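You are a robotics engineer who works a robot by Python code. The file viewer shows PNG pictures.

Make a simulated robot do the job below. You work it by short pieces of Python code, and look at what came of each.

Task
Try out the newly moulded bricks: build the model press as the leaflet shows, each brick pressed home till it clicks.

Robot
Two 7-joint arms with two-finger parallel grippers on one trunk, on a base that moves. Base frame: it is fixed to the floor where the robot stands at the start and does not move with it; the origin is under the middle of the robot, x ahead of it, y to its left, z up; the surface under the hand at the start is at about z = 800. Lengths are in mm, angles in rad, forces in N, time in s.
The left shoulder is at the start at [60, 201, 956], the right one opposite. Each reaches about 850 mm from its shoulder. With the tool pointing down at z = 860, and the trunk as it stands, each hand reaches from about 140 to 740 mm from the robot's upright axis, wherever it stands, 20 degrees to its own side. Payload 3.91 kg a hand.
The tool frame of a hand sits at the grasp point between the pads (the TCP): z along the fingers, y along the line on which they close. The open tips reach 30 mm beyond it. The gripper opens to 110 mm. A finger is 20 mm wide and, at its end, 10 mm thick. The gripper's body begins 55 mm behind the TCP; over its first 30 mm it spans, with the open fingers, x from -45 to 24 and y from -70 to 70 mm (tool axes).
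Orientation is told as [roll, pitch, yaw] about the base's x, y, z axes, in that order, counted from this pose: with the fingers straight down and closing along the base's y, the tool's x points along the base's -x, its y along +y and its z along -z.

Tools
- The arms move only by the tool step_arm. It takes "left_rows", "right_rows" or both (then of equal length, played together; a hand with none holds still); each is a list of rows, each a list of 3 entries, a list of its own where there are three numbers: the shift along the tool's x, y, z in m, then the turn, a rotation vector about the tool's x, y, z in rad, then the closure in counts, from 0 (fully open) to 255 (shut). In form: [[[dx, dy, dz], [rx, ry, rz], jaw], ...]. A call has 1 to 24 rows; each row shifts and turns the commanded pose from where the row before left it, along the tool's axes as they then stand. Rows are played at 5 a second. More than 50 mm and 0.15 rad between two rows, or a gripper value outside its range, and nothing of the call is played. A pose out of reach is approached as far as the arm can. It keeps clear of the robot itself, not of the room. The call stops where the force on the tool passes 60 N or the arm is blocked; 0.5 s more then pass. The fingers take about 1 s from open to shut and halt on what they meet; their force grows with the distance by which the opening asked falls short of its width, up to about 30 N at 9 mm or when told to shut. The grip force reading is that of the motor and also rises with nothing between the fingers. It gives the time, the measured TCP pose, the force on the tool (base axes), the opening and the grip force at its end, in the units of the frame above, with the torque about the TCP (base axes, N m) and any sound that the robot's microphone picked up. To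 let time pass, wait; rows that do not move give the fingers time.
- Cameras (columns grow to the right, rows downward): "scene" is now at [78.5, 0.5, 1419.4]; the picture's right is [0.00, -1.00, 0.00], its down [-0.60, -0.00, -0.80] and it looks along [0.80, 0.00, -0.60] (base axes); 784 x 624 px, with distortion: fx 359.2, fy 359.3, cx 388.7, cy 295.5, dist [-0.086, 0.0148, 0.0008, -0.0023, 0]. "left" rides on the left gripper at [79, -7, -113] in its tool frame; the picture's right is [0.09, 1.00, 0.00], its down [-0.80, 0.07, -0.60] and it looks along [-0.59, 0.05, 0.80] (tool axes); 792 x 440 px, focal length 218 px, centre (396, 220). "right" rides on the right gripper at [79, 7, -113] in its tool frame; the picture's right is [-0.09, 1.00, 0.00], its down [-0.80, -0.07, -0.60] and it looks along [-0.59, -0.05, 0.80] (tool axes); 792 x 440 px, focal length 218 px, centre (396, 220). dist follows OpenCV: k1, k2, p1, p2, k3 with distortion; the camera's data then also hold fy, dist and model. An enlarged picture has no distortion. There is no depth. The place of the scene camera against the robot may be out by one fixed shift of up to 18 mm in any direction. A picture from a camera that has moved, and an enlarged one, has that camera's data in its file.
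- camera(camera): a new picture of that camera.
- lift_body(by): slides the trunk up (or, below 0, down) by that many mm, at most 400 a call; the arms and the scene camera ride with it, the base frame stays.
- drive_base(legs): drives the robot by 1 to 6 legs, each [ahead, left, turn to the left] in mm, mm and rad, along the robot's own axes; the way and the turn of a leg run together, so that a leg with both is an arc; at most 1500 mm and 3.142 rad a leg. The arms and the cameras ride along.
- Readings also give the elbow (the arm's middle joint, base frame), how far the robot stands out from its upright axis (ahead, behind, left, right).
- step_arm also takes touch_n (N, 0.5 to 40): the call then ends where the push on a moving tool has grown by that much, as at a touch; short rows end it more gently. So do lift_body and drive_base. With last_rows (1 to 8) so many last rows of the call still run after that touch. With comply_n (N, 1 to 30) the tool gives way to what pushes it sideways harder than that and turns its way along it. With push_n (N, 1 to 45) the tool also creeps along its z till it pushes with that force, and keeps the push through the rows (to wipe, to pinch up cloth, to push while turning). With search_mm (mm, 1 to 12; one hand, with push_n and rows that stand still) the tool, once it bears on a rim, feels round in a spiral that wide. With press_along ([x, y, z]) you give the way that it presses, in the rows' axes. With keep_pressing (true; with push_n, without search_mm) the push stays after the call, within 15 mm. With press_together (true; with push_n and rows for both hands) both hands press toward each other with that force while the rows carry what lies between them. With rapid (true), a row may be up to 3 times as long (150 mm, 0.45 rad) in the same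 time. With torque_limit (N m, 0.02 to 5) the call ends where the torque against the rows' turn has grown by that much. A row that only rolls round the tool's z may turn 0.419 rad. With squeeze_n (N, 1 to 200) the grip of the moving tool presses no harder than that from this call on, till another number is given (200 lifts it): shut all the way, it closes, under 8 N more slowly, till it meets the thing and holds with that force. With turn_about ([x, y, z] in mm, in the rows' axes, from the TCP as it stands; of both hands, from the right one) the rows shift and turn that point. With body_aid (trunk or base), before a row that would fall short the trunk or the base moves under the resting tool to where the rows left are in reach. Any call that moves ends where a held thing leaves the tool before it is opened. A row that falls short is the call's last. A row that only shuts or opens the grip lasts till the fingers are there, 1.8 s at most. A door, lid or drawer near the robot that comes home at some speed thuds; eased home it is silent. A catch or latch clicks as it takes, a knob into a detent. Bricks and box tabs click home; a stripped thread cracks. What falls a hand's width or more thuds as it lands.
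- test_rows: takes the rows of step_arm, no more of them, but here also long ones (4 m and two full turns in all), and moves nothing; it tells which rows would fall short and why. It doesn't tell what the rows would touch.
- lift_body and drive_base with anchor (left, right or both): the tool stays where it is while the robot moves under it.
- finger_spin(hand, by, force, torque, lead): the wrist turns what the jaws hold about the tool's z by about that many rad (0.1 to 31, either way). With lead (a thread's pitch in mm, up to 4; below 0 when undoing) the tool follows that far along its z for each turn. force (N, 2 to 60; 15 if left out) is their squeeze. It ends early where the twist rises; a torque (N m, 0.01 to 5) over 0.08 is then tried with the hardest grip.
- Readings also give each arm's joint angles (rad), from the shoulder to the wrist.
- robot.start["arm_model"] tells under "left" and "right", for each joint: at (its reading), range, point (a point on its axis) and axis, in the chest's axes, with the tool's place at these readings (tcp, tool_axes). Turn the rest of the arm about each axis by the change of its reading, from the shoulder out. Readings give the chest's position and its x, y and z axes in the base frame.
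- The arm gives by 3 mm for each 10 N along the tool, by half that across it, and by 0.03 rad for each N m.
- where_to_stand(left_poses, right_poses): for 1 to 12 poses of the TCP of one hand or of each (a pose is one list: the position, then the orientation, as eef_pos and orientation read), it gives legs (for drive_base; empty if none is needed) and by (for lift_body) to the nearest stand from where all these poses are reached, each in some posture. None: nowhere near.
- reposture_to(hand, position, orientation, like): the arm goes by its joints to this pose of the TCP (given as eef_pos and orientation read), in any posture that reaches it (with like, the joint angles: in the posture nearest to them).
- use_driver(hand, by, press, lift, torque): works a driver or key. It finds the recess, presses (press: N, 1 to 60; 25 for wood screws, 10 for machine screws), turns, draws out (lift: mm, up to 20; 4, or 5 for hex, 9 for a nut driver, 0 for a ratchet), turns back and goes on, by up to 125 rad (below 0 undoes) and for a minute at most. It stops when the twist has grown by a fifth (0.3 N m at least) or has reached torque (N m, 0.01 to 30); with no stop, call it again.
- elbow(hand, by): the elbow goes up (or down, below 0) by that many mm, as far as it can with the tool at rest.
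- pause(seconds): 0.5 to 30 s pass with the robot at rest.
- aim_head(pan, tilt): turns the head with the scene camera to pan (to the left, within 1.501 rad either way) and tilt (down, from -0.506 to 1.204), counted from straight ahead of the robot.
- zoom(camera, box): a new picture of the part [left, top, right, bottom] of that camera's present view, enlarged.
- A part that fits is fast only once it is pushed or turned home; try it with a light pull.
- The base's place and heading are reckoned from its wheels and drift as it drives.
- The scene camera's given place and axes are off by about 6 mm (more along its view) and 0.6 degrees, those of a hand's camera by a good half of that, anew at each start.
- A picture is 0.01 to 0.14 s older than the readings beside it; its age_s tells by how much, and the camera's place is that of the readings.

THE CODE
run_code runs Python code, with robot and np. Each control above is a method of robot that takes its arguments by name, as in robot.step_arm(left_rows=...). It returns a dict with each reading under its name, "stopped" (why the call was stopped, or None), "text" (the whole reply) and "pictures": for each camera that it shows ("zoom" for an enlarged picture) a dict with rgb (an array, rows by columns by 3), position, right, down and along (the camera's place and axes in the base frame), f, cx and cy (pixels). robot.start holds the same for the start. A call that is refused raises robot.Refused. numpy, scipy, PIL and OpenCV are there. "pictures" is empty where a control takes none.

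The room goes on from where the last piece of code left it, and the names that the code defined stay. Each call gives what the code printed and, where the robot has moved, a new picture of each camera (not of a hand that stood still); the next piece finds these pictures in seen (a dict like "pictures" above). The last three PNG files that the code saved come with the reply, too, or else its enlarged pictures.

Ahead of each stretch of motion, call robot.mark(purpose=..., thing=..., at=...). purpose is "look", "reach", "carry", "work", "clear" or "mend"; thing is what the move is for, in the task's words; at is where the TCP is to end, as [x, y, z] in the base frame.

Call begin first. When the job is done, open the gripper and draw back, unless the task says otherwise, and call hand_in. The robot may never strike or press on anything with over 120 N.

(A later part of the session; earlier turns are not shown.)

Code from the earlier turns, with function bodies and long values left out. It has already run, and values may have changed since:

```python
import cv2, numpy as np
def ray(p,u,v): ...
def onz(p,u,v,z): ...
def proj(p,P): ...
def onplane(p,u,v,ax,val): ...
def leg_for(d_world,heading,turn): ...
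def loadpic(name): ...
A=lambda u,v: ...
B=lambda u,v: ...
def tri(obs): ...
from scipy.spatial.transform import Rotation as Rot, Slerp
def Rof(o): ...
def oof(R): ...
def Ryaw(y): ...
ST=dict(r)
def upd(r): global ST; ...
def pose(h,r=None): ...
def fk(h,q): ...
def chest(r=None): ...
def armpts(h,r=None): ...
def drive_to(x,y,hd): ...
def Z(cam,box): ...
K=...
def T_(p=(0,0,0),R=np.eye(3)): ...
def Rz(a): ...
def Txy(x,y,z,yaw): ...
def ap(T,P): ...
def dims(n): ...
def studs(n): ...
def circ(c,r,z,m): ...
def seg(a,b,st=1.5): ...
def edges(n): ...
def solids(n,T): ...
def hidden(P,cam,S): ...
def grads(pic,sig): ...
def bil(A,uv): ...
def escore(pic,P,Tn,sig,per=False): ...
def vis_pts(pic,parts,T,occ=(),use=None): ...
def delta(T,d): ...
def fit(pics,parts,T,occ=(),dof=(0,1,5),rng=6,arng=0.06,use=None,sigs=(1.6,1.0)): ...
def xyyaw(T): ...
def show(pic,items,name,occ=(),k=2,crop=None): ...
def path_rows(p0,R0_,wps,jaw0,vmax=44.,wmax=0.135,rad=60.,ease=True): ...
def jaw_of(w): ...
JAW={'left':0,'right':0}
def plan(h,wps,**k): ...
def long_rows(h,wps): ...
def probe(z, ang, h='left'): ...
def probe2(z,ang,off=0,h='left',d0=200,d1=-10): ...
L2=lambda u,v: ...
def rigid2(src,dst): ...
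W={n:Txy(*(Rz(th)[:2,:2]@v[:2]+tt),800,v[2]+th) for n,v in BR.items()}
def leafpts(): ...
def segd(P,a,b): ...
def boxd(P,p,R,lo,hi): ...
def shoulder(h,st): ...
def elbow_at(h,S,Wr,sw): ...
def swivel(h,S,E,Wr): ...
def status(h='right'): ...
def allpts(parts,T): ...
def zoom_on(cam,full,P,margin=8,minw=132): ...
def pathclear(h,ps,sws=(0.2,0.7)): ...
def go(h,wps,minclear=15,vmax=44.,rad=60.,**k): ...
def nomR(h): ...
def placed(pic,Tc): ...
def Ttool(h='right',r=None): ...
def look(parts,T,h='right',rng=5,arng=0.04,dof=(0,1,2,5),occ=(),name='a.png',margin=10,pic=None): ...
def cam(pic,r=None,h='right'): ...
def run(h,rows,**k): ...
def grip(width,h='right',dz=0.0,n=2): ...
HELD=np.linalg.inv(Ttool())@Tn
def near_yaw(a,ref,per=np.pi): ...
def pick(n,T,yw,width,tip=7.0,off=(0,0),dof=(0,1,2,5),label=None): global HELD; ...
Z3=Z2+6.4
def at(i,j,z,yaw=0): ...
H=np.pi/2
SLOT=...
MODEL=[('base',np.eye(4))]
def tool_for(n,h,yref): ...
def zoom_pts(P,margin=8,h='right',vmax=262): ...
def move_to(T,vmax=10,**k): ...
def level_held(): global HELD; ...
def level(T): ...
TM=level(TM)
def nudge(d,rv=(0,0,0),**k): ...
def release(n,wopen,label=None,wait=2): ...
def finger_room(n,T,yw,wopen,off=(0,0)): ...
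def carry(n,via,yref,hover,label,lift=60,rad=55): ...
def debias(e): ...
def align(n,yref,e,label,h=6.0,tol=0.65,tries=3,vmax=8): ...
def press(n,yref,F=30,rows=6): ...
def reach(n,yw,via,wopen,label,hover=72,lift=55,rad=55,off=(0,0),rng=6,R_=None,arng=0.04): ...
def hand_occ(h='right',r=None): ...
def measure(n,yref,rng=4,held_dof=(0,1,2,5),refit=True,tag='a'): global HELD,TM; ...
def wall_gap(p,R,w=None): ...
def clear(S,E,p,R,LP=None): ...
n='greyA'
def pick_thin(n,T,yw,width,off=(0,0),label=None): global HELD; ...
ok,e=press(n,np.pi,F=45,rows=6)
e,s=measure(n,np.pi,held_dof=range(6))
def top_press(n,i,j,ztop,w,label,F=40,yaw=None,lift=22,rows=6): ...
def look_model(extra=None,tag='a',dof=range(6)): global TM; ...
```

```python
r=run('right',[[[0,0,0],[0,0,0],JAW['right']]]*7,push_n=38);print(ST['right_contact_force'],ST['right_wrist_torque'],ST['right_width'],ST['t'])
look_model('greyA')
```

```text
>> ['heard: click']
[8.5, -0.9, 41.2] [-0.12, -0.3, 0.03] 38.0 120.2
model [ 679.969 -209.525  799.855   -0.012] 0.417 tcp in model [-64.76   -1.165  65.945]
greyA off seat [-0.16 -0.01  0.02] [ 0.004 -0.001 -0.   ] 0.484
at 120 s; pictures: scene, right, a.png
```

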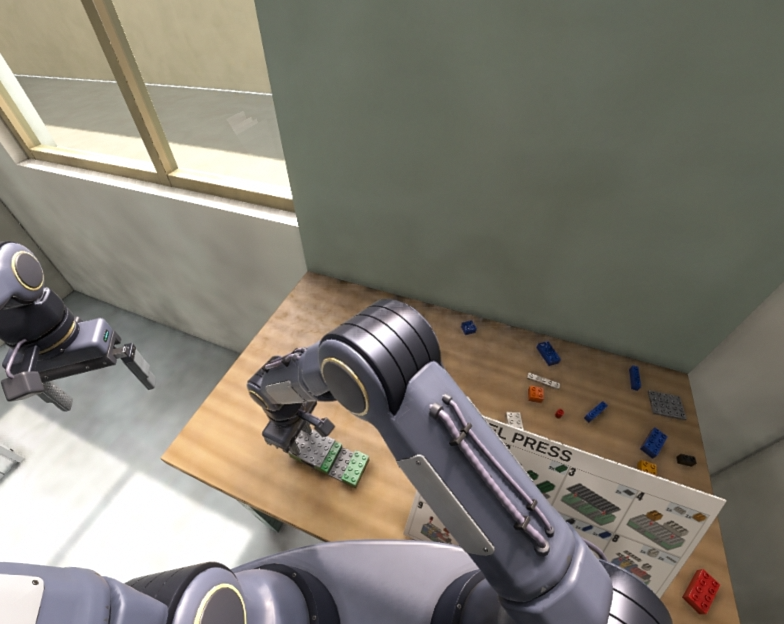

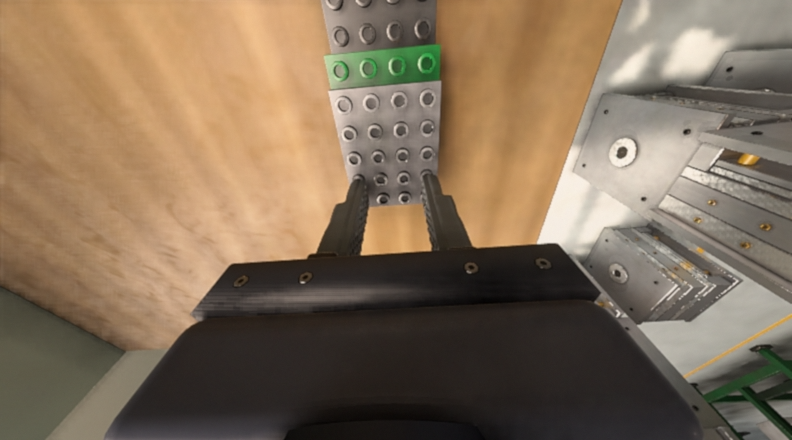

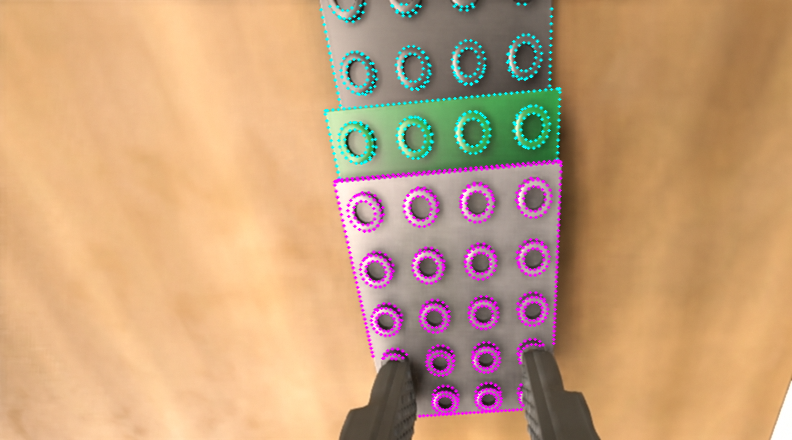

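```python
MODEL.append(('greyA',SLOT['greyA']))
stD=(1016,-490,1.961)
S=shoulder('right',(stD[0],stD[1]+3,stD[2]));print(S)
for n_,zz in (('greyB',831),('b14B',837),('b24A',837),('yelA',837),('w15B',831),('yelB',837),('red',837),('whr',837),('black',837)):
    p=np.array([*W[n_][:2,3],zz]);E=elbow_at('right',S,p+[0,0,205],0.3);print(n_,round(np.linalg.norm((p-S)[:2])),None if E is None else {k:round(v) for k,v in clear(S,E,p,Ryaw(np.pi)).items()})
p,R=pose('right')
robot.mark(purpose='clear',thing='first grey 4x5 plate',at=[p[0],p[1]+40,935])
rows,ps=plan('right',[(p+[0,0,50],R,JAW['right']),(p+[10,70,80],R,jaw_of(60))],vmax=30,rad=30)
run('right',rows)
robot.mark(purpose='reach',thing='second grey 4x5 plate',at=[1391,210,831])
r=drive_to(*stD);print(r['stopped'],ST['robot x, y, heading'],ST['chest position']);status()
```

```text
[1180.009 -356.289 1140.   ]
greyB 605 {'up': 43, 'fore': 91, 'wrist': 294, 'body': 255, 'cam': 335, 'fing': 251, 'wall': 56}
b14B 630 {'up': 16, 'fore': 78, 'wrist': 331, 'body': 298, 'cam': 356, 'fing': 289, 'wall': 5}
b24A 614 {'up': 35, 'fore': 106, 'wrist': 323, 'body': 290, 'cam': 342, 'fing': 280, 'wall': 7}
yelA 631 {'up': 15, 'fore': 45, 'wrist': 240, 'body': 198, 'cam': 247, 'fing': 188, 'wall': 104}
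w15B 364 {'up': 148, 'fore': 47, 'wrist': 65, 'body': 86, 'cam': 168, 'fing': 74, 'wall': 327}
yelB 400 {'up': 132, 'fore': 70, 'wrist': 102, 'body': 94, 'cam': 169, 'fing': 46, 'wall': 249}
red 296 {'up': 165, 'fore': 63, 'wrist': 64, 'body': 83, 'cam': 172, 'fing': 103, 'wall': 451}
whr 227 {'up': 165, 'fore': 88, 'wrist': 59, 'body': 54, 'cam': 149, 'fing': 74, 'wall': 545}
black 489 {'up': 116, 'fore': 116, 'wrist': 184, 'body': 154, 'cam': 254, 'fing': 142, 'wall': 196}
None [1018.3, -487.6, 1.958] [1014.5, -487.3, 1142.0]
right t 125.2 tcp [ 708.9 -135.2  928.9] ori [0.004, 0.006, -3.136] F [0.1, 0.1, -0.6] w 60.0 gf 0.0 
  q [-0.759, 1.203, -0.086, 1.297, -0.23, 0.897, -0.304] swivel 0.18 chest z 1142.0 {'up': 158, 'fore': 110, 'wrist': 121, 'body': 138, 'cam': 67, 'fing': 158, 'wall': 381}
at 125 s; pictures: scene, right, left
```

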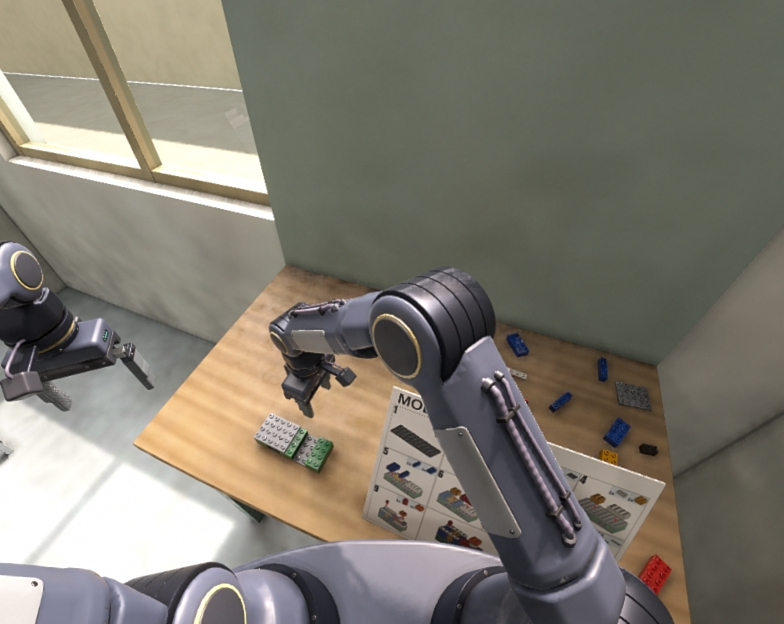

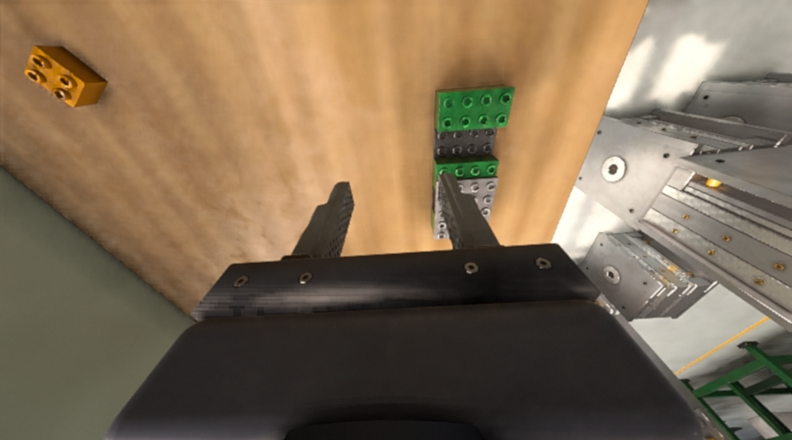

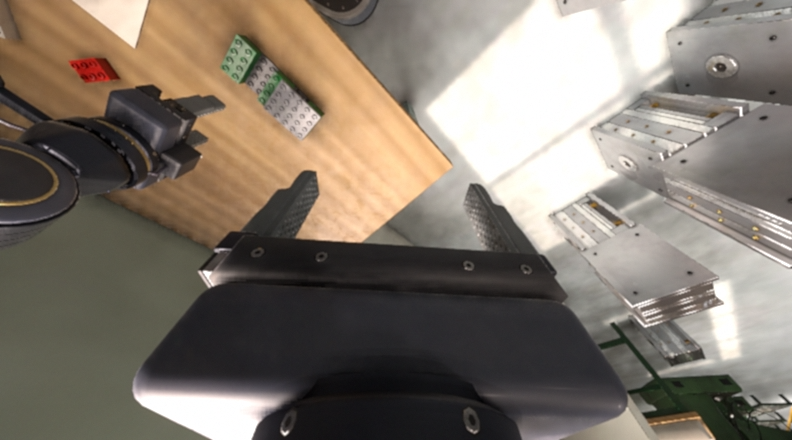

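```python
TM0=TM.copy();look_model();print('shift model',xyyaw(TM)-xyyaw(TM0))
T,s,pic=look('yelA',level(W['yelA']),rng=7,name='b.png');print('yelA',xyyaw(T)-xyyaw(W['yelA']),s)
n='greyB';g=xyyaw(W[n]);yw=near_yaw(g[3],np.pi);c=W[n][:3,3]+Ryaw(yw)@np.array([6,0,0]);J=jaw_of(84)
rows,ps=plan('right',[((790,10,930),Ryaw(np.pi),J),((1150,150,925),Ryaw(yw),J),((c[0],c[1],900),Ryaw(yw),J),((c[0],c[1],864),Ryaw(yw),J)],rad=70)
print(len(rows),pathclear('right',ps,(0.1,0.5)))
pl,Rl=pose('left');lrows,_=plan('left',[(pl+[-85,0,0],Rl,0)],vmax=14);lrows+=[[[0,0,0],[0,0,0],0]]*(len(rows)-len(lrows))
t=robot.test_rows(right_rows=rows,left_rows=lrows)['text'];print(t);assert t.startswith('every') and len(rows)<=24 and min(pathclear('right',ps,(0.1,0.5)).values())>20
robot.mark(purpose='reach',thing='second grey 4x5 plate',at=[c[0],c[1],831])
r=upd(robot.step_arm(right_rows=rows,left_rows=lrows));JAW['right']=J;print(r['stopped']);status()
T,s,pic=look(n,level(W[n]),rng=7);print(n,xyyaw(T),round(s,3),ap(np.linalg.inv(Ttool()),T[:3,3]),finger_room(n,T,yw,84,(6,0)))
```

```text
model [ 678.535 -208.317  799.086   -0.014] 0.416 tcp in model [ 29.352  73.53  129.814]
shift model [-1.434  1.207 -0.769 -0.002]
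yelA [-0.045  2.059 -2.628 -0.   ] 0.466245478122289
21 {'up': 53, 'fore': 88, 'wrist': 100, 'body': 88, 'cam': 47, 'fing': 116, 'wall': 54}
every row is in reach
None
right t 130.5 tcp [1396.9  209.4  864.5] ori [0.002, -0.002, -3.009] F [0.7, 0.0, -0.1] w 84.1 gf 0.1 
  q [0.761, 1.107, 0.017, 0.714, -0.304, 1.093, -1.962] swivel 0.27 chest z 1142.4 {'up': 62, 'fore': 113, 'wrist': 305, 'body': 268, 'cam': 358, 'fing': 255, 'wall': 56}
greyB [1389.244  209.625  800.798    0.133] 0.471 [-7.432 -1.362 63.715] {}
at 130 s; pictures: scene, right, left, b.png, a.png
```

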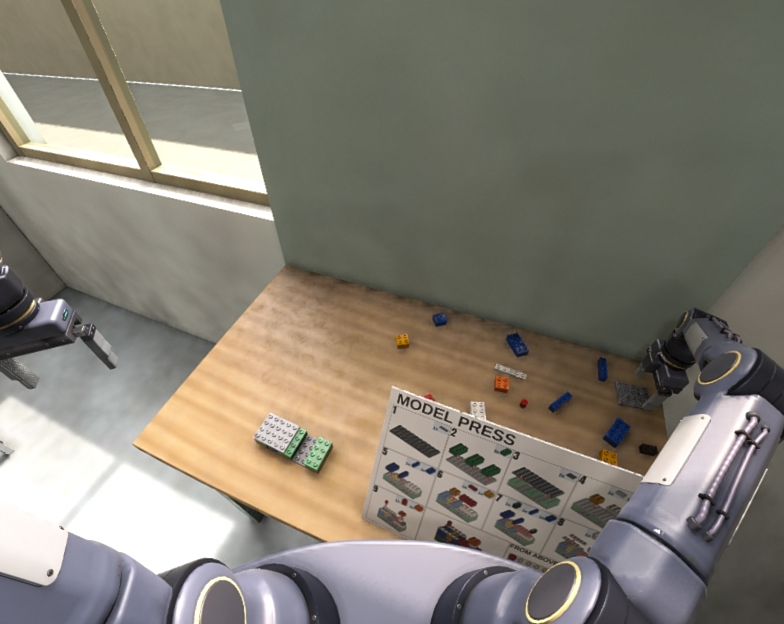

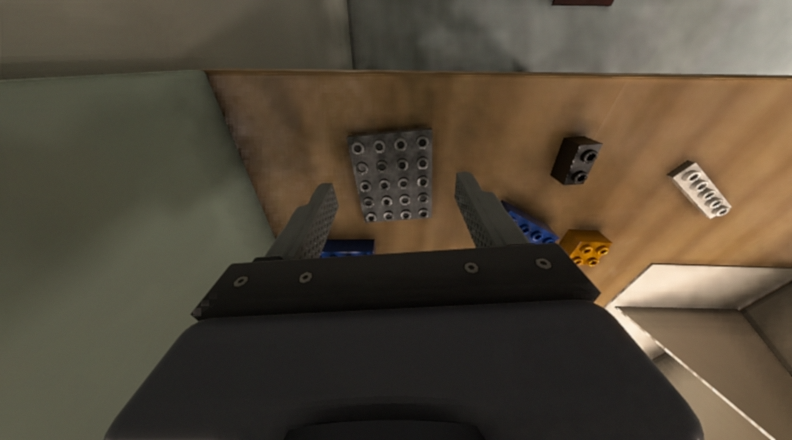

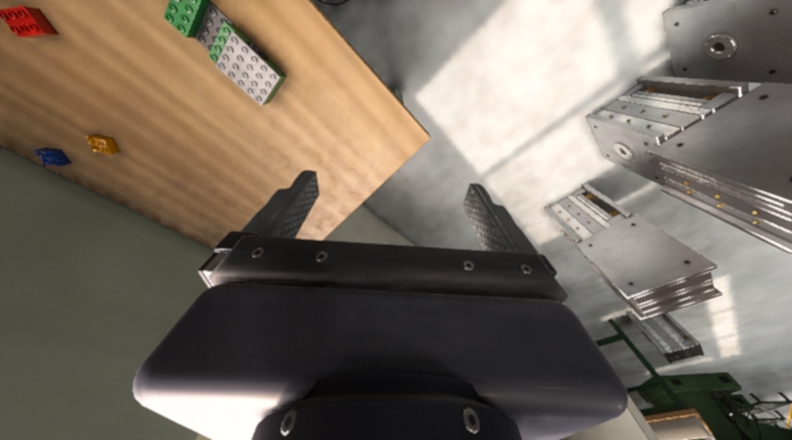

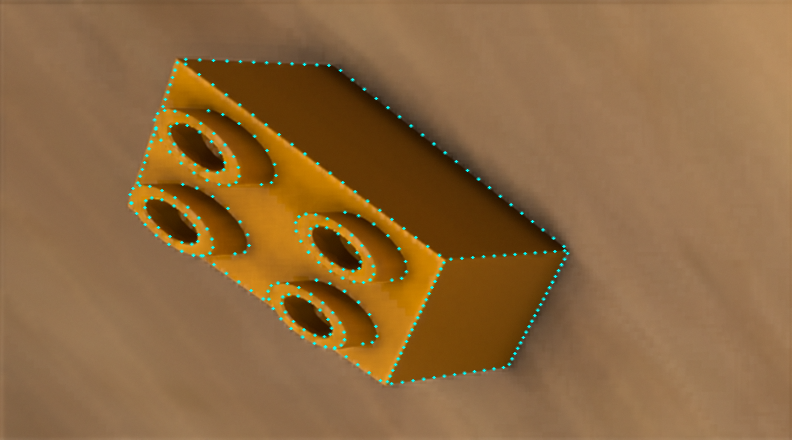

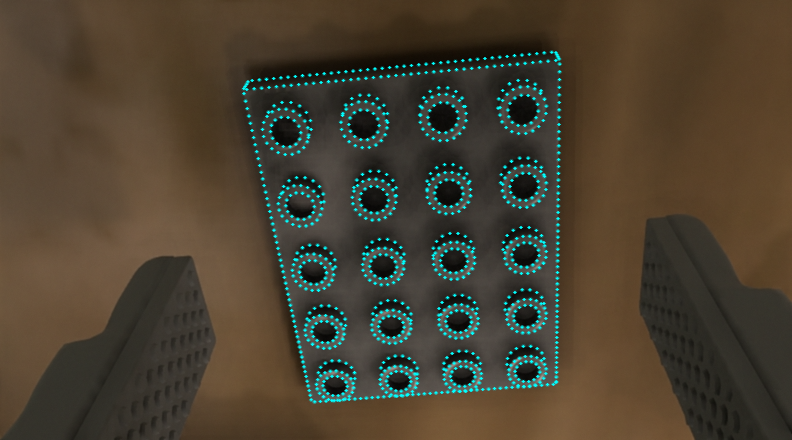

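```python
def pick_thin(n,T,yw,width,off=(0,0),label=None):
    global HELD
    Rg=Ryaw(yw);tgt=T[:3,3]+[0,0,31.2]+Rg@np.array([off[0],off[1],0])
    robot.mark(purpose='reach',thing=label or n,at=tgt.round(1).tolist())
    go('right',[(tgt,Rg,JAW['right'])],vmax=10,minclear=12)
    T2,s,pic=look(n,T,rng=4,arng=0.02,name='a.png')
    e=ap(np.linalg.inv(Ttool()),T2[:3,3]);F=ST['right_contact_force'][2];print('before grip',e,round(s,3),'F',ST['right_contact_force'])
    assert s>0.34 and abs(e[0]+off[0])<3.5 and abs(e[1]+off[1])<4 and 29<e[2]<34.5,'check'
    dz=0
    if F>2.5: dz=-(F*0.35+0.8)
    elif e[2]>32.0: dz=e[2]-31.6
    j=jaw_of(width-12)
    run('right',([[[0,0,dz/1000],[0,0,0],JAW['right']]] if dz else [])+[[[0,0,0],[0,0,0],j]]*2)
    T3=Ttool()@T_((e[0],0,e[2]-dz),Ttool()[:3,:3].T@T2[:3,:3])
    T3,s,pic=look(n,level(T3),rng=3,arng=0.04,name='b.png');HELD=np.linalg.inv(Ttool())@T3
    print('held',HELD[:3,3],round(s,3),'w',ST['right_width'],'gf',ST['right_grasp_force'],'F',ST['right_contact_force'])
    assert abs(ST['right_width']-width+1.5)<2.5 and HELD[2,3]<32.6,'width'
pick_thin(n,T,near_yaw(xyyaw(T)[3],np.pi),64,off=(6,0),label='second grey 4x5 plate')
e,s=carry(n,[(1100,110,920),(740,0,930)],np.pi,19,'second grey 4x5 plate',lift=70,rad=70)
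```

```text
5 rows {'up': 32, 'fore': 77, 'wrist': 295, 'body': 255, 'cam': 345, 'fing': 253, 'wall': 55} every row is in reach
before grip [-5.882  2.547 30.803] 0.475 F [-1.1, 0.0, 0.5]
held [-6.965  0.059 30.42 ] 0.476 w 62.8 gf 29.7 F [0.0, 0.0, 0.5]
25 rows {'up': 39, 'fore': 65, 'wrist': 99, 'body': 102, 'cam': 43, 'fing': 115, 'wall': 51} every row is in reach
right t 139.4 tcp [ 723.1 -208.2  873.3] ori [-0.003, -0.004, 3.117] F [0.4, 0.5, -0.2] w 62.8 gf 30.0 
  q [-0.874, 1.264, -0.096, 1.48, -0.232, 0.668, -0.126] swivel 0.14 chest z 1143.0 {'up': 165, 'fore': 99, 'wrist': 107, 'body': 123, 'cam': 51, 'fing': 144, 'wall': 454}
model [ 679.592 -208.27   799.895   -0.013] 0.388 held [-6.989 -0.072 30.506] 0.498 | off seat [-3.59  0.94 17.33] [ 0.003  0.004 -0.008]
at 139 s; pictures: scene, right, b.png, a.png
```

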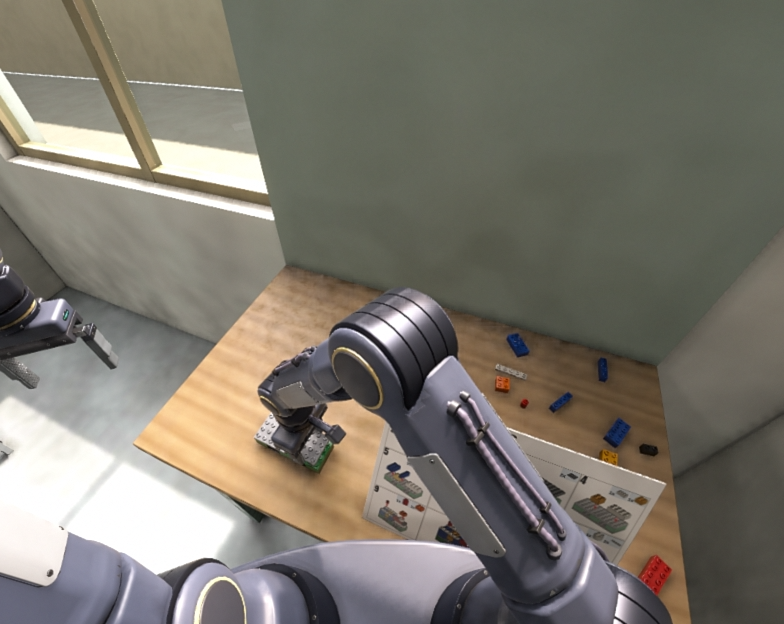

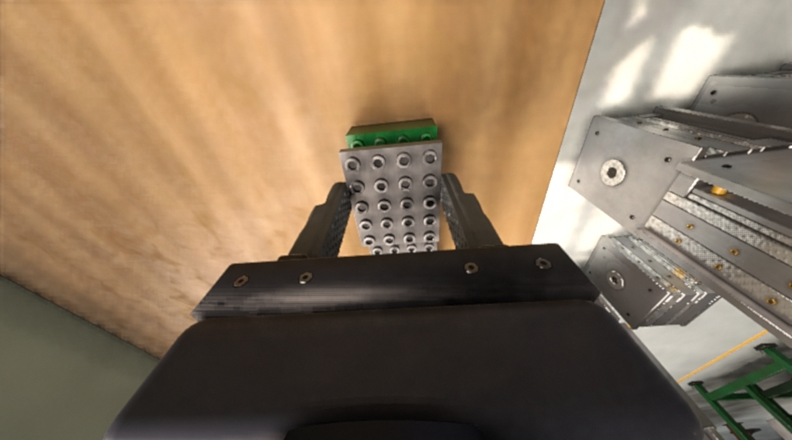

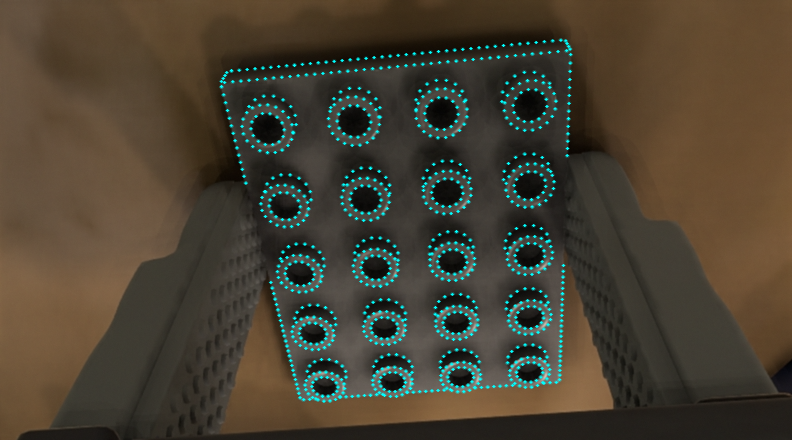

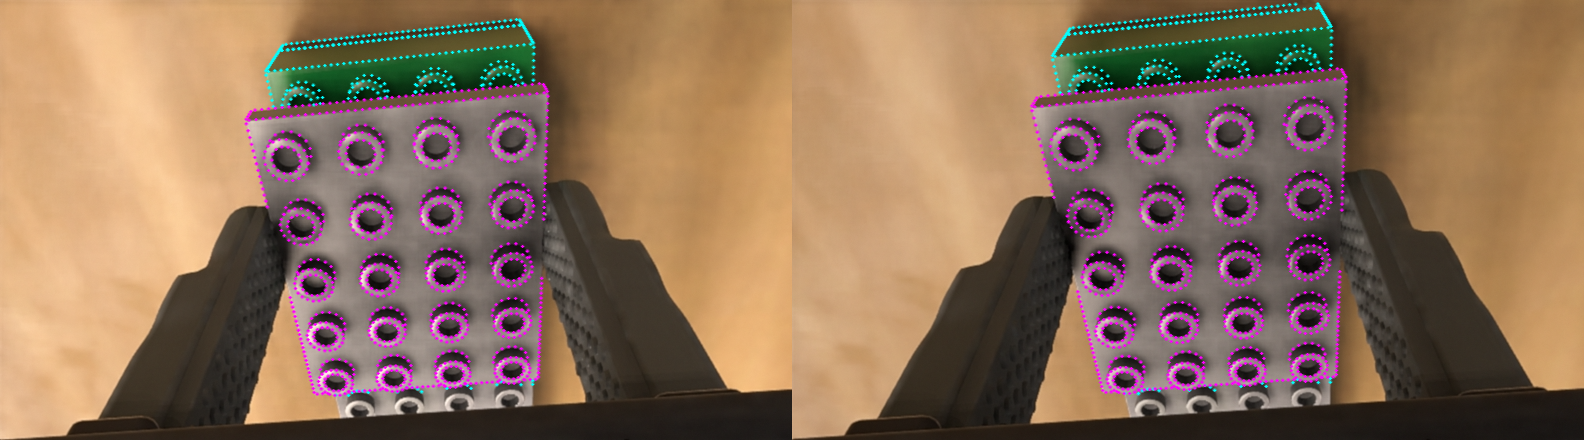

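```python
def align(n,yref,e,label,h=6.0,tol=0.8,tries=3,vmax=8,aim=(0,0),smin=0.3):
    robot.mark(purpose='work',thing=label,at=tool_for(n,0,yref)[:3,3].round(1).tolist())
    for k in range(tries+1):
        e=e.copy();e[:2]-=aim;hx=dims(n)[0];ang=0 if K[n][:2]==(1,1) else e[5]
        if e[2]<h+2.0 and np.hypot(e[0],e[1])<tol and abs(ang)*hx<0.45 and np.abs(e[3:5]).max()<0.012: return e
        if k==tries: break
        rv=np.array([e[3] if abs(e[3])>0.005 else 0,e[4] if abs(e[4])>0.005 else 0,ang if abs(ang)>0.004 else 0])*-0.8
        T=Ttool();c=(T@HELD)[:3,3];dR=Rot.from_rotvec(rv).as_matrix();gain=0.9 if e[2]>h+3 else 0.85
        T2=T_(c+dR@(T[:3,3]-c)+[-e[0]*gain,-e[1]*gain,min(h-e[2],0.0 if e[2]>h-1 else 1.5)],dR@T[:3,:3])
        if np.linalg.norm(T2[:3,3]-T[:3,3])<3: nudge(T2[:3,3]-T[:3,3],rv)
        else: move_to(T2,vmax=vmax)
        e,s=measure(n,yref,refit=False);assert s>smin and ST['right_contact_force'][2]<6,'look'
    raise Exception('not aligned')
e=align(n,np.pi,e,'second grey 4x5 plate',h=8.0,tol=0.6,aim=(0.3,0))
ok,e=press(n,np.pi,F=44,rows=7);print(ok)
e,s=measure(n,np.pi,held_dof=range(6))
```

```text
model [ 680.557 -208.4    800.493   -0.014] 0.412 held [-6.989 -0.072 30.506] 0 | off seat [0.16 1.31 8.  ] [ 0.    -0.     0.003]
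model [ 679.62  -210.115  800.028   -0.013] 0.434 held [-6.989 -0.072 30.506] 0 | off seat [1.3  1.19 7.67] [ 0.    -0.     0.002]
model [ 678.718 -209.462  801.187   -0.012] 0.402 held [-6.989 -0.072 30.506] 0 | off seat [0.3  0.11 8.01] [ 0.    -0.     0.001]
>> ['heard: click']
F [9.2, 0.2, 44.6] M [-0.07, -0.3, 0.07] t 143.0
model [ 680.041 -209.494  800.64    -0.012] 0.432 held [-6.895 -0.087 29.828] 0.49 | off seat [0.27 0.18 0.63] [ 0.001 -0.    -0.001]
True
model [ 680.036 -209.495  800.636   -0.012] 0.429 held [-6.904 -0.063 29.811] 0.492 | off seat [0.27 0.15 0.65] [-0.001  0.001 -0.001]
at 143 s; pictures: scene, right, a.png
```

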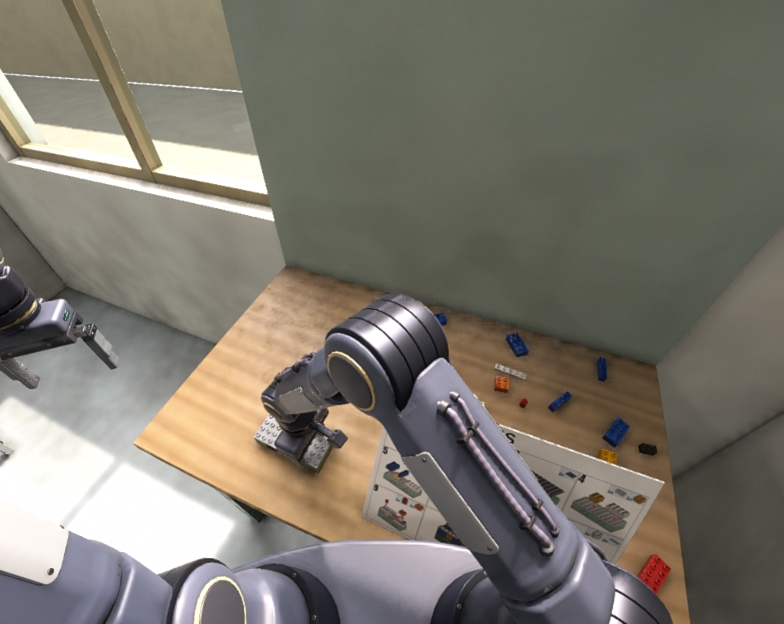

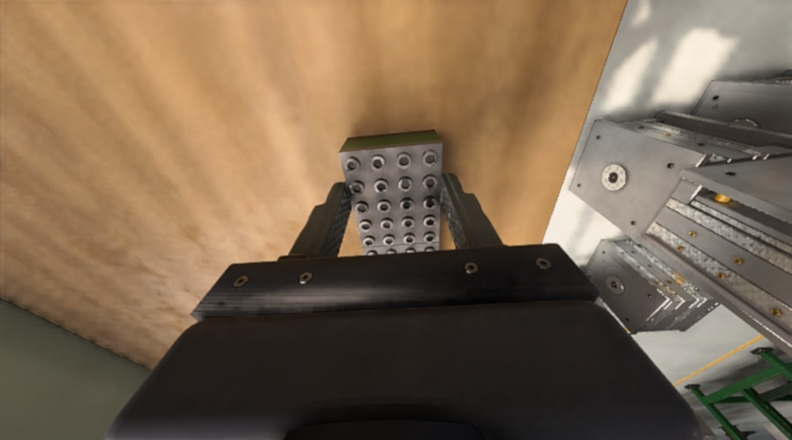

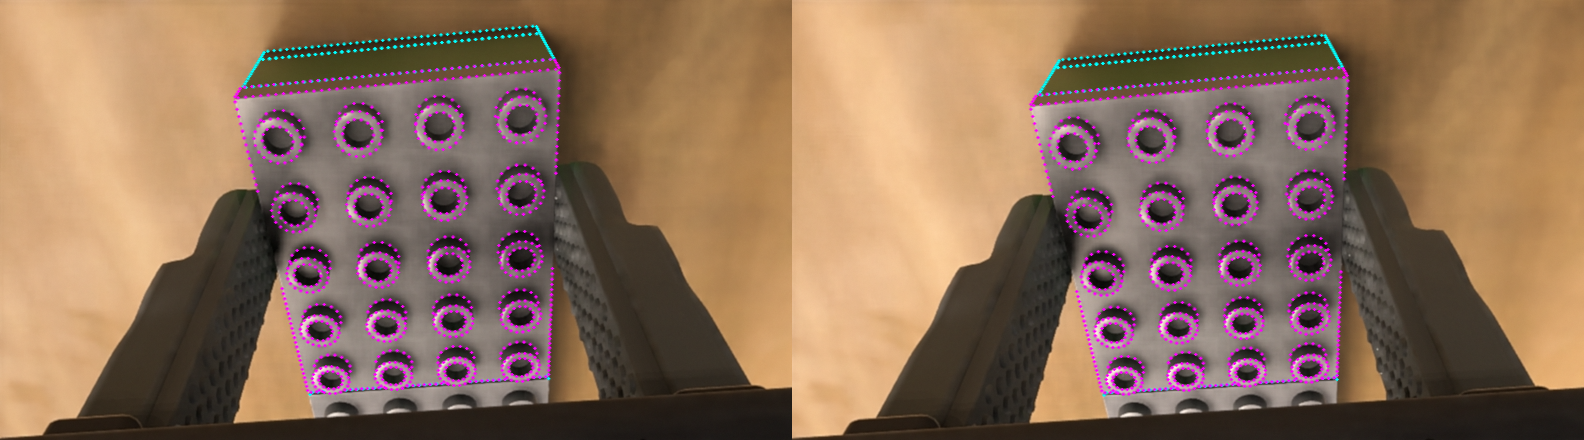

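```python
def Rlean(yaw,lean): return Ryaw(yaw)@Rot.from_rotvec([0,-lean,0]).as_matrix()
def level_held():
    global HELD
    R=HELD[:3,:3];z=R[:,2].copy();z[1]=0;z/=np.linalg.norm(z);x=R[:,0]-z*(R[:,0]@z);x/=np.linalg.norm(x)
    HELD=HELD.copy();HELD[:3,:3]=np.stack([x,np.cross(z,x),z],1)
def grasp_pose(T,yw,lean,tip,off):
    Rg=Rlean(yw,lean);hc=tip+10*abs(np.sin(lean))   # height of the tips' middle
    c=T[:3,3]+[0,0,(hc+19.2)/2]+Ryaw(yw)@np.array([off[0],off[1],0])
    return c-Rg[:,2]*(30-(19.2-hc)/2/np.cos(lean)),Rg
def reach(n,yw,via,wopen,label,hover=34,lift=55,rad=55,off=(0,0),rng=6,lean=0.,arng=0.04,tip=7,minclear=15,pre=None):
    g,Rg=grasp_pose(level(W[n]),yw,lean,tip,off);g[2]+=800-W[n][2,3];p,R=pose('right');J=JAW['right']
    robot.mark(purpose='reach',thing=label,at=g.round(1).tolist())
    P=[p+[0,0,lift]]+[np.array(v,float) for v in via]+[g+[0,0,hover+28]+(0 if pre is None else np.array(pre))]
    S=np.concatenate([[0],np.cumsum(np.linalg.norm(np.diff(P,axis=0),axis=1))]);sl=Slerp([0,S[-1]],Rot.from_matrix([R,Rg]))
    wps=[(P[0],R,J)]+[(q,sl(s).as_matrix(),jaw_of(wopen)) for q,s in zip(P[1:],S[1:])]+[(g+[0,0,hover]+(0 if pre is None else np.array(pre)*0.5),Rg,jaw_of(wopen))]
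    r=go('right',wps,rad=rad,minclear=minclear);status();assert not r['stopped']
    T0=level(W[n]);T0[2,3]=800
    T,s,pic=look(n,T0,rng=rng,arng=arng);print(n,xyyaw(T),round(s,3),ap(np.linalg.inv(Ttool()),T[:3,3]),finger_room(n,T,yw,wopen,off));return T,s
def pick(n,T,yw,width,tip=7.0,off=(0,0),label=None,lean=0.,minclear=12,dof=(0,1,2,5)):
    global HELD
    tgt,Rg=grasp_pose(T,yw,lean,tip,off);e0=Rg.T@(T[:3,3]-tgt)
    robot.mark(purpose='reach',thing=label or n,at=tgt.round(1).tolist())
    go('right',[(tgt,Rg,JAW['right'])],vmax=14,minclear=minclear)
    T2,s,pic=look(n,T,rng=4,arng=0.02,name='a.png',dof=dof)
    e=ap(np.linalg.inv(Ttool()),T2[:3,3]);print('before grip',e,'planned',e0,round(s,3),'F',ST['right_contact_force'])
    assert s>0.33 and np.abs(e-e0)[:2].max()<4 and abs(e-e0)[2]<2.8 and abs(ST['right_contact_force'][2])<4,'check'
    Hd=np.linalg.inv(Ttool())@T2;Hd[1,3]=0
    grip(width)
    T3,s,pic=look(n,Ttool()@Hd,rng=3,arng=0.04,name='b.png',dof=dof);HELD=np.linalg.inv(Ttool())@T3
    print('held',HELD[:3,3],round(s,3),'w',ST['right_width'],'gf',ST['right_grasp_force'])
    assert abs(ST['right_width']-width+1.5)<2.5,'width'
def press(n,yref,F=30,rows=6):
    d=pose('right')[1].T@np.array([0,0,-1.]);k=dict(press_along=d.tolist()) if d[2]<0.999 else {}
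    r=run('right',[[[0,0,0],[0,0,0],JAW['right']]]*rows,push_n=F,**k)
    print('F',ST['right_contact_force'],'M',ST['right_wrist_torque'],'t',ST['t'])
    e,s=measure(n,yref,rng=2,held_dof=(0,1,2,5))
    return 'click' in r['text'],e
def release(n,wopen,label=None,wait=2):
    F=ST['right_contact_force'][2];j=jaw_of(wopen)
    p,R=pose('right');robot.mark(purpose='clear',thing=label or n,at=(p+[0,0,60]).round(1).tolist())
    rows=[[(R.T@np.array([0,0,max(F-1,0)*0.37/1000])).tolist(),[0,0,0],JAW['right']]]+[[[0,0,0],[0,0,0],j]]*wait
    r=run('right',rows);print('released: w',ST['right_width'],'F',ST['right_contact_force'],'dz',round(ST['right_eef_pos'][2]-p[2],1))
    if n not in [m[0] for m in MODEL]: MODEL.append((n,SLOT[n]))
release('greyB',78,'second grey 4x5 plate')
n='yelA';yw=near_yaw(xyyaw(W[n])[3],2.1,H);print(np.degrees(yw))
T,s=reach(n,yw,[(725,-40,925)],54,'first yellow 2x2',lean=0.2)
```

```text
released: w 77.8 F [-0.5, 0.2, -0.5] dz -1.2
120.9059745792062
12 rows {'up': 59, 'fore': 67, 'wrist': 98, 'body': 116, 'cam': 43, 'fing': 140, 'wall': 123} every row is in reach
right t 146.9 tcp [798.5 141.  871.6] ori [0.002, -0.204, 2.11] F [0.1, -0.4, 0.0] w 53.7 gf 0.0 
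  q [-0.353, 1.367, -0.321, 0.899, -0.059, 0.78, 0.155] swivel 0.02 chest z 1143.1 {'up': 91, 'fore': 107, 'wrist': 198, 'body': 230, 'cam': 173, 'fing': 238, 'wall': 123}
yelA [794.23  144.86  799.052  -1.026] 0.428 [ 9.307  1.538 72.162] {}
at 147 s; pictures: scene, right, a.png
```

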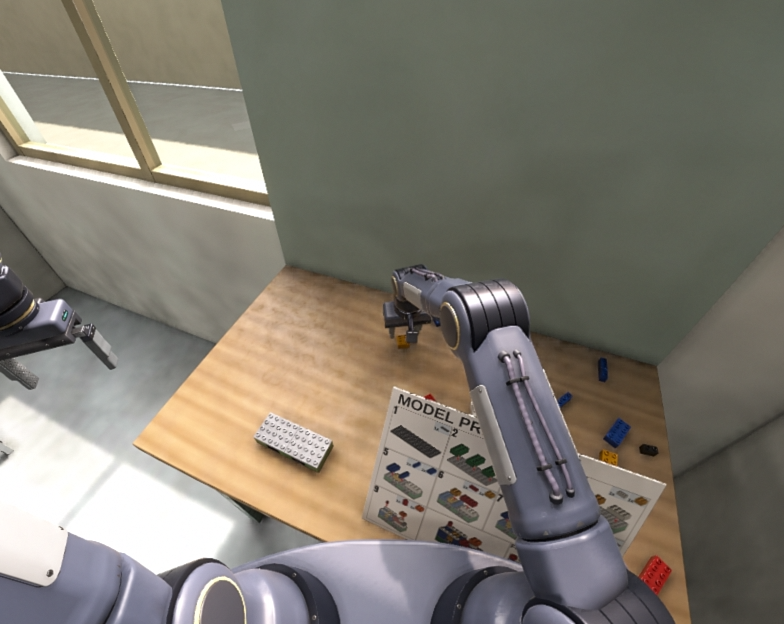

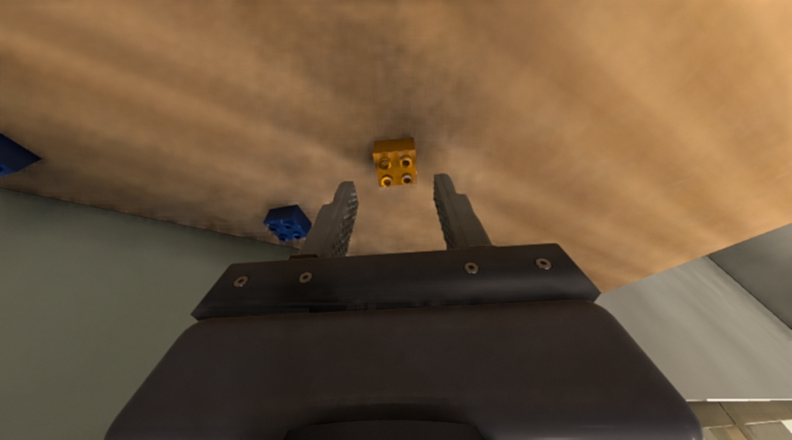

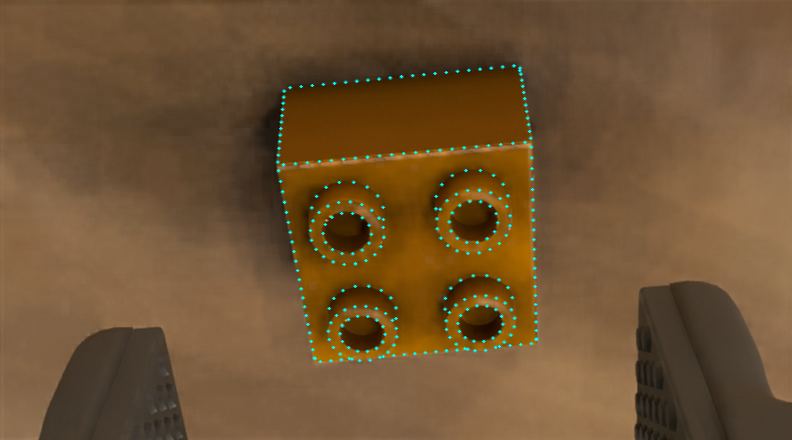

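```python
yw=near_yaw(xyyaw(T)[3],2.1,H)
pick(n,T,yw,32,lean=0.2,tip=7.5,label='first yellow 2x2')
e,s=carry(n,[],np.pi,16,'first yellow 2x2',lift=75)
```

```text
4 rows {'up': 44, 'fore': 91, 'wrist': 198, 'body': 216, 'cam': 164, 'fing': 232, 'wall': 123} every row is in reach
before grip [ 2.65  -0.266 39.036] planned [ 2.85   0.    39.102] 0.411 F [0.1, 0.0, 0.7]
held [ 2.332 -0.051 38.786] 0.388 w 30.6 gf 29.7
13 rows {'up': 54, 'fore': 68, 'wrist': 98, 'body': 133, 'cam': 55, 'fing': 174, 'wall': 125} every row is in reach
right t 152.4 tcp [ 653.3 -209.2  884.9] ori [0.002, -0.196, 3.128] F [0.7, -0.3, 0.1] w 30.6 gf 30.3 
  q [-0.855, 1.307, -0.033, 1.347, -0.248, 0.576, -0.124] swivel 0.2 chest z 1143.4 {'up': 162, 'fore': 116, 'wrist': 151, 'body': 172, 'cam': 97, 'fing': 203, 'wall': 454}
model [ 679.19  -207.505  799.787   -0.008] 0.442 held [ 2.241 -0.104 39.104] 0.475 | off seat [ 0.69 -1.84 14.32] [-0.002 -0.006 -0.007]
at 152 s; pictures: scene, right, b.png, a.png
```

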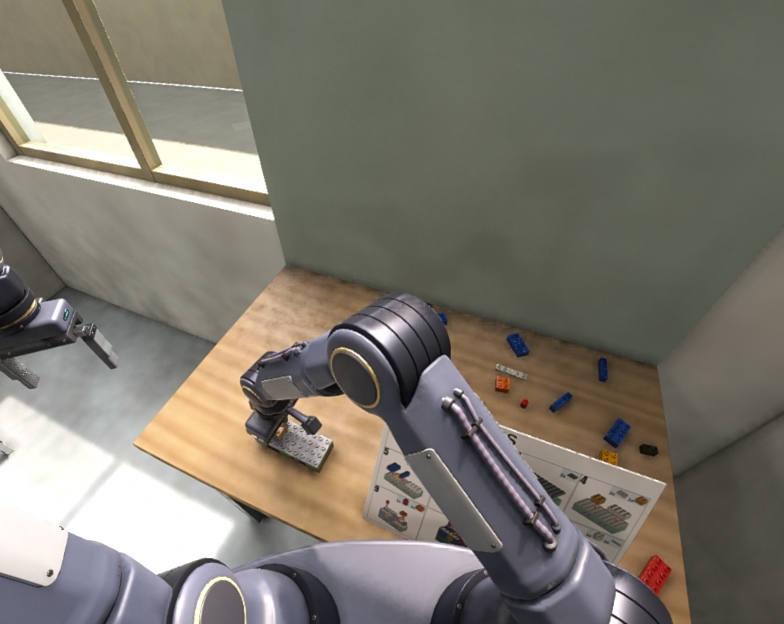

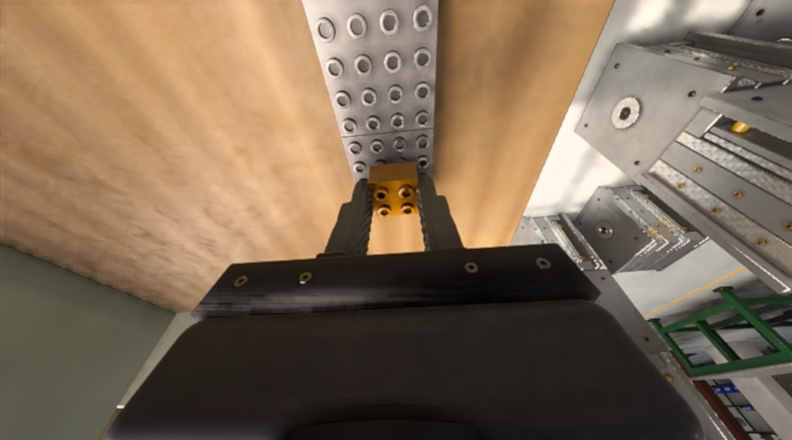

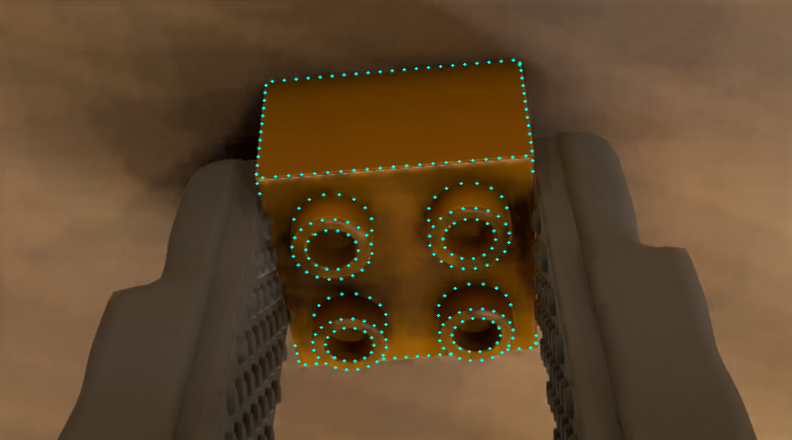

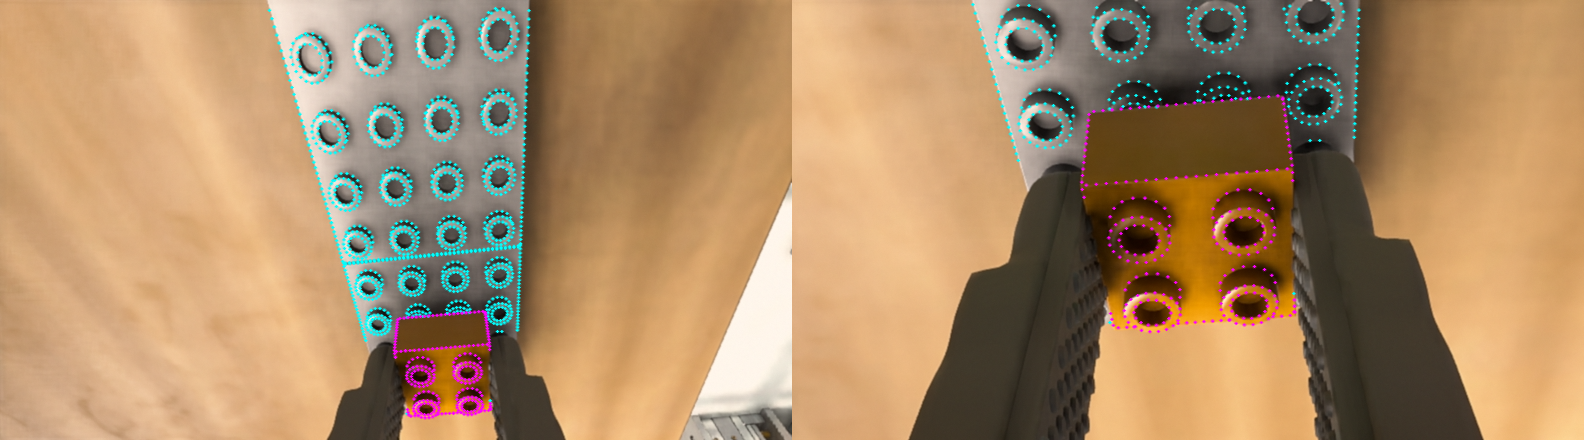

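```python
e=align(n,np.pi,e,'first yellow 2x2')
ok,e=press(n,np.pi,F=24);print(ok)
```

```text
model [ 677.771 -208.591  800.52    -0.007] 0.436 held [ 2.241 -0.104 39.104] 0 | off seat [ 0.38 -0.05  6.92] [-0.004  0.     0.002]
F [5.1, -1.6, 23.3] M [-0.08, -0.12, 0.03] t 154.7
model [ 678.337 -207.093  801.331   -0.005] 0.445 held [ 2.249 -0.064 39.085] 0.455 | off seat [ 0.07 -0.48  2.85] [-0.008  0.004 -0.002]
False
at 155 s; pictures: scene, right, a.png
```

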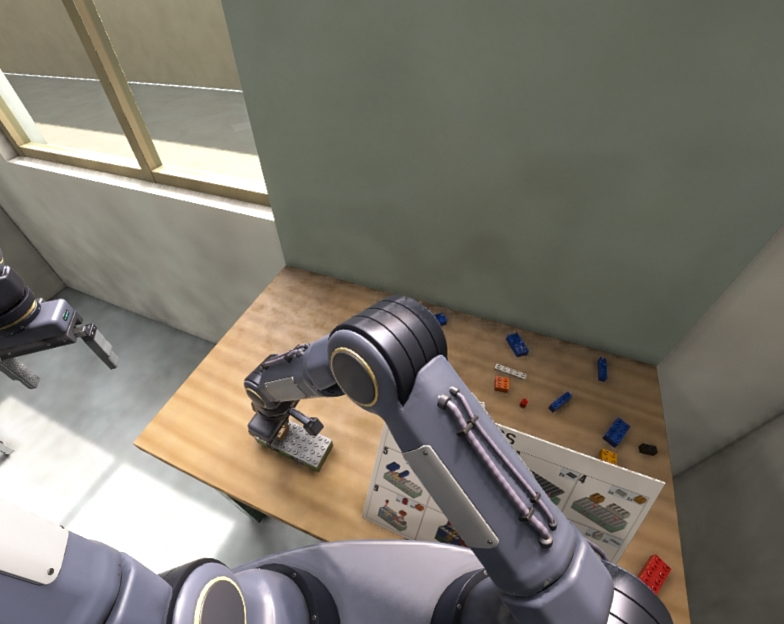

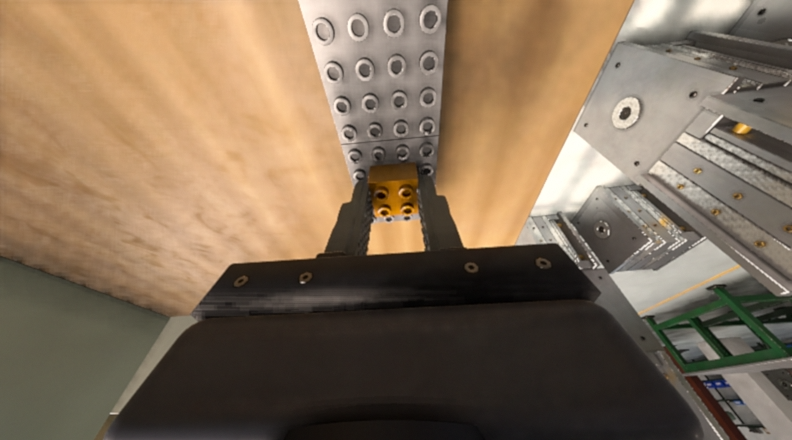

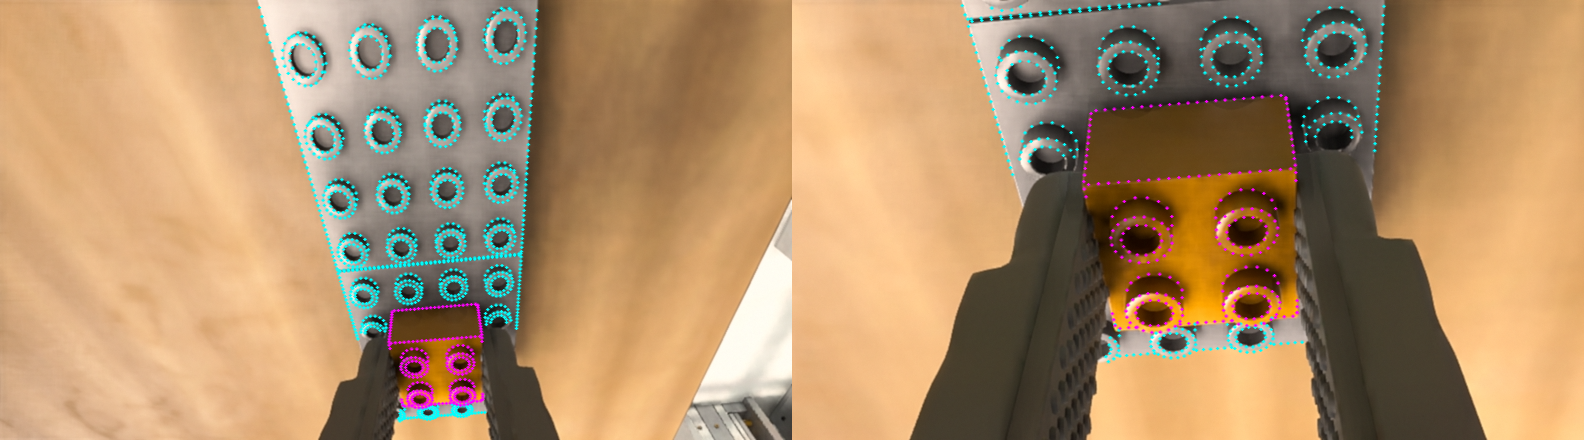

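```python
def press(n,yref,F=30,rows=6,shift=(0,0)):
    R=pose('right')[1];d=R.T@np.array([0,0,-1.]);k=dict(press_along=d.tolist()) if d[2]<0.999 else {}
    rr=[[[0,0,0],[0,0,0],JAW['right']] for _ in range(rows)];rr[0][0]=(R.T@np.array([shift[0],shift[1],0])/1000).tolist()
    r=run('right',rr,push_n=F,**k)
    print('F',ST['right_contact_force'],'M',ST['right_wrist_torque'],'t',ST['t'])
    e,s=measure(n,yref,rng=2,held_dof=(0,1,2,5))
    return 'click' in r['text'],e
ok,e=press(n,np.pi,F=34,rows=5,shift=(0,0.6));print(ok)
```

```text
F [7.2, -1.7, 34.0] M [-0.1, -0.15, 0.01] t 155.9
model [ 678.222 -207.071  801.358   -0.006] 0.443 held [ 2.086 -0.082 39.236] 0.458 | off seat [-0.3  -0.41  2.64] [-0.005  0.009 -0.002]
False
at 156 s; pictures: scene, a.png
```

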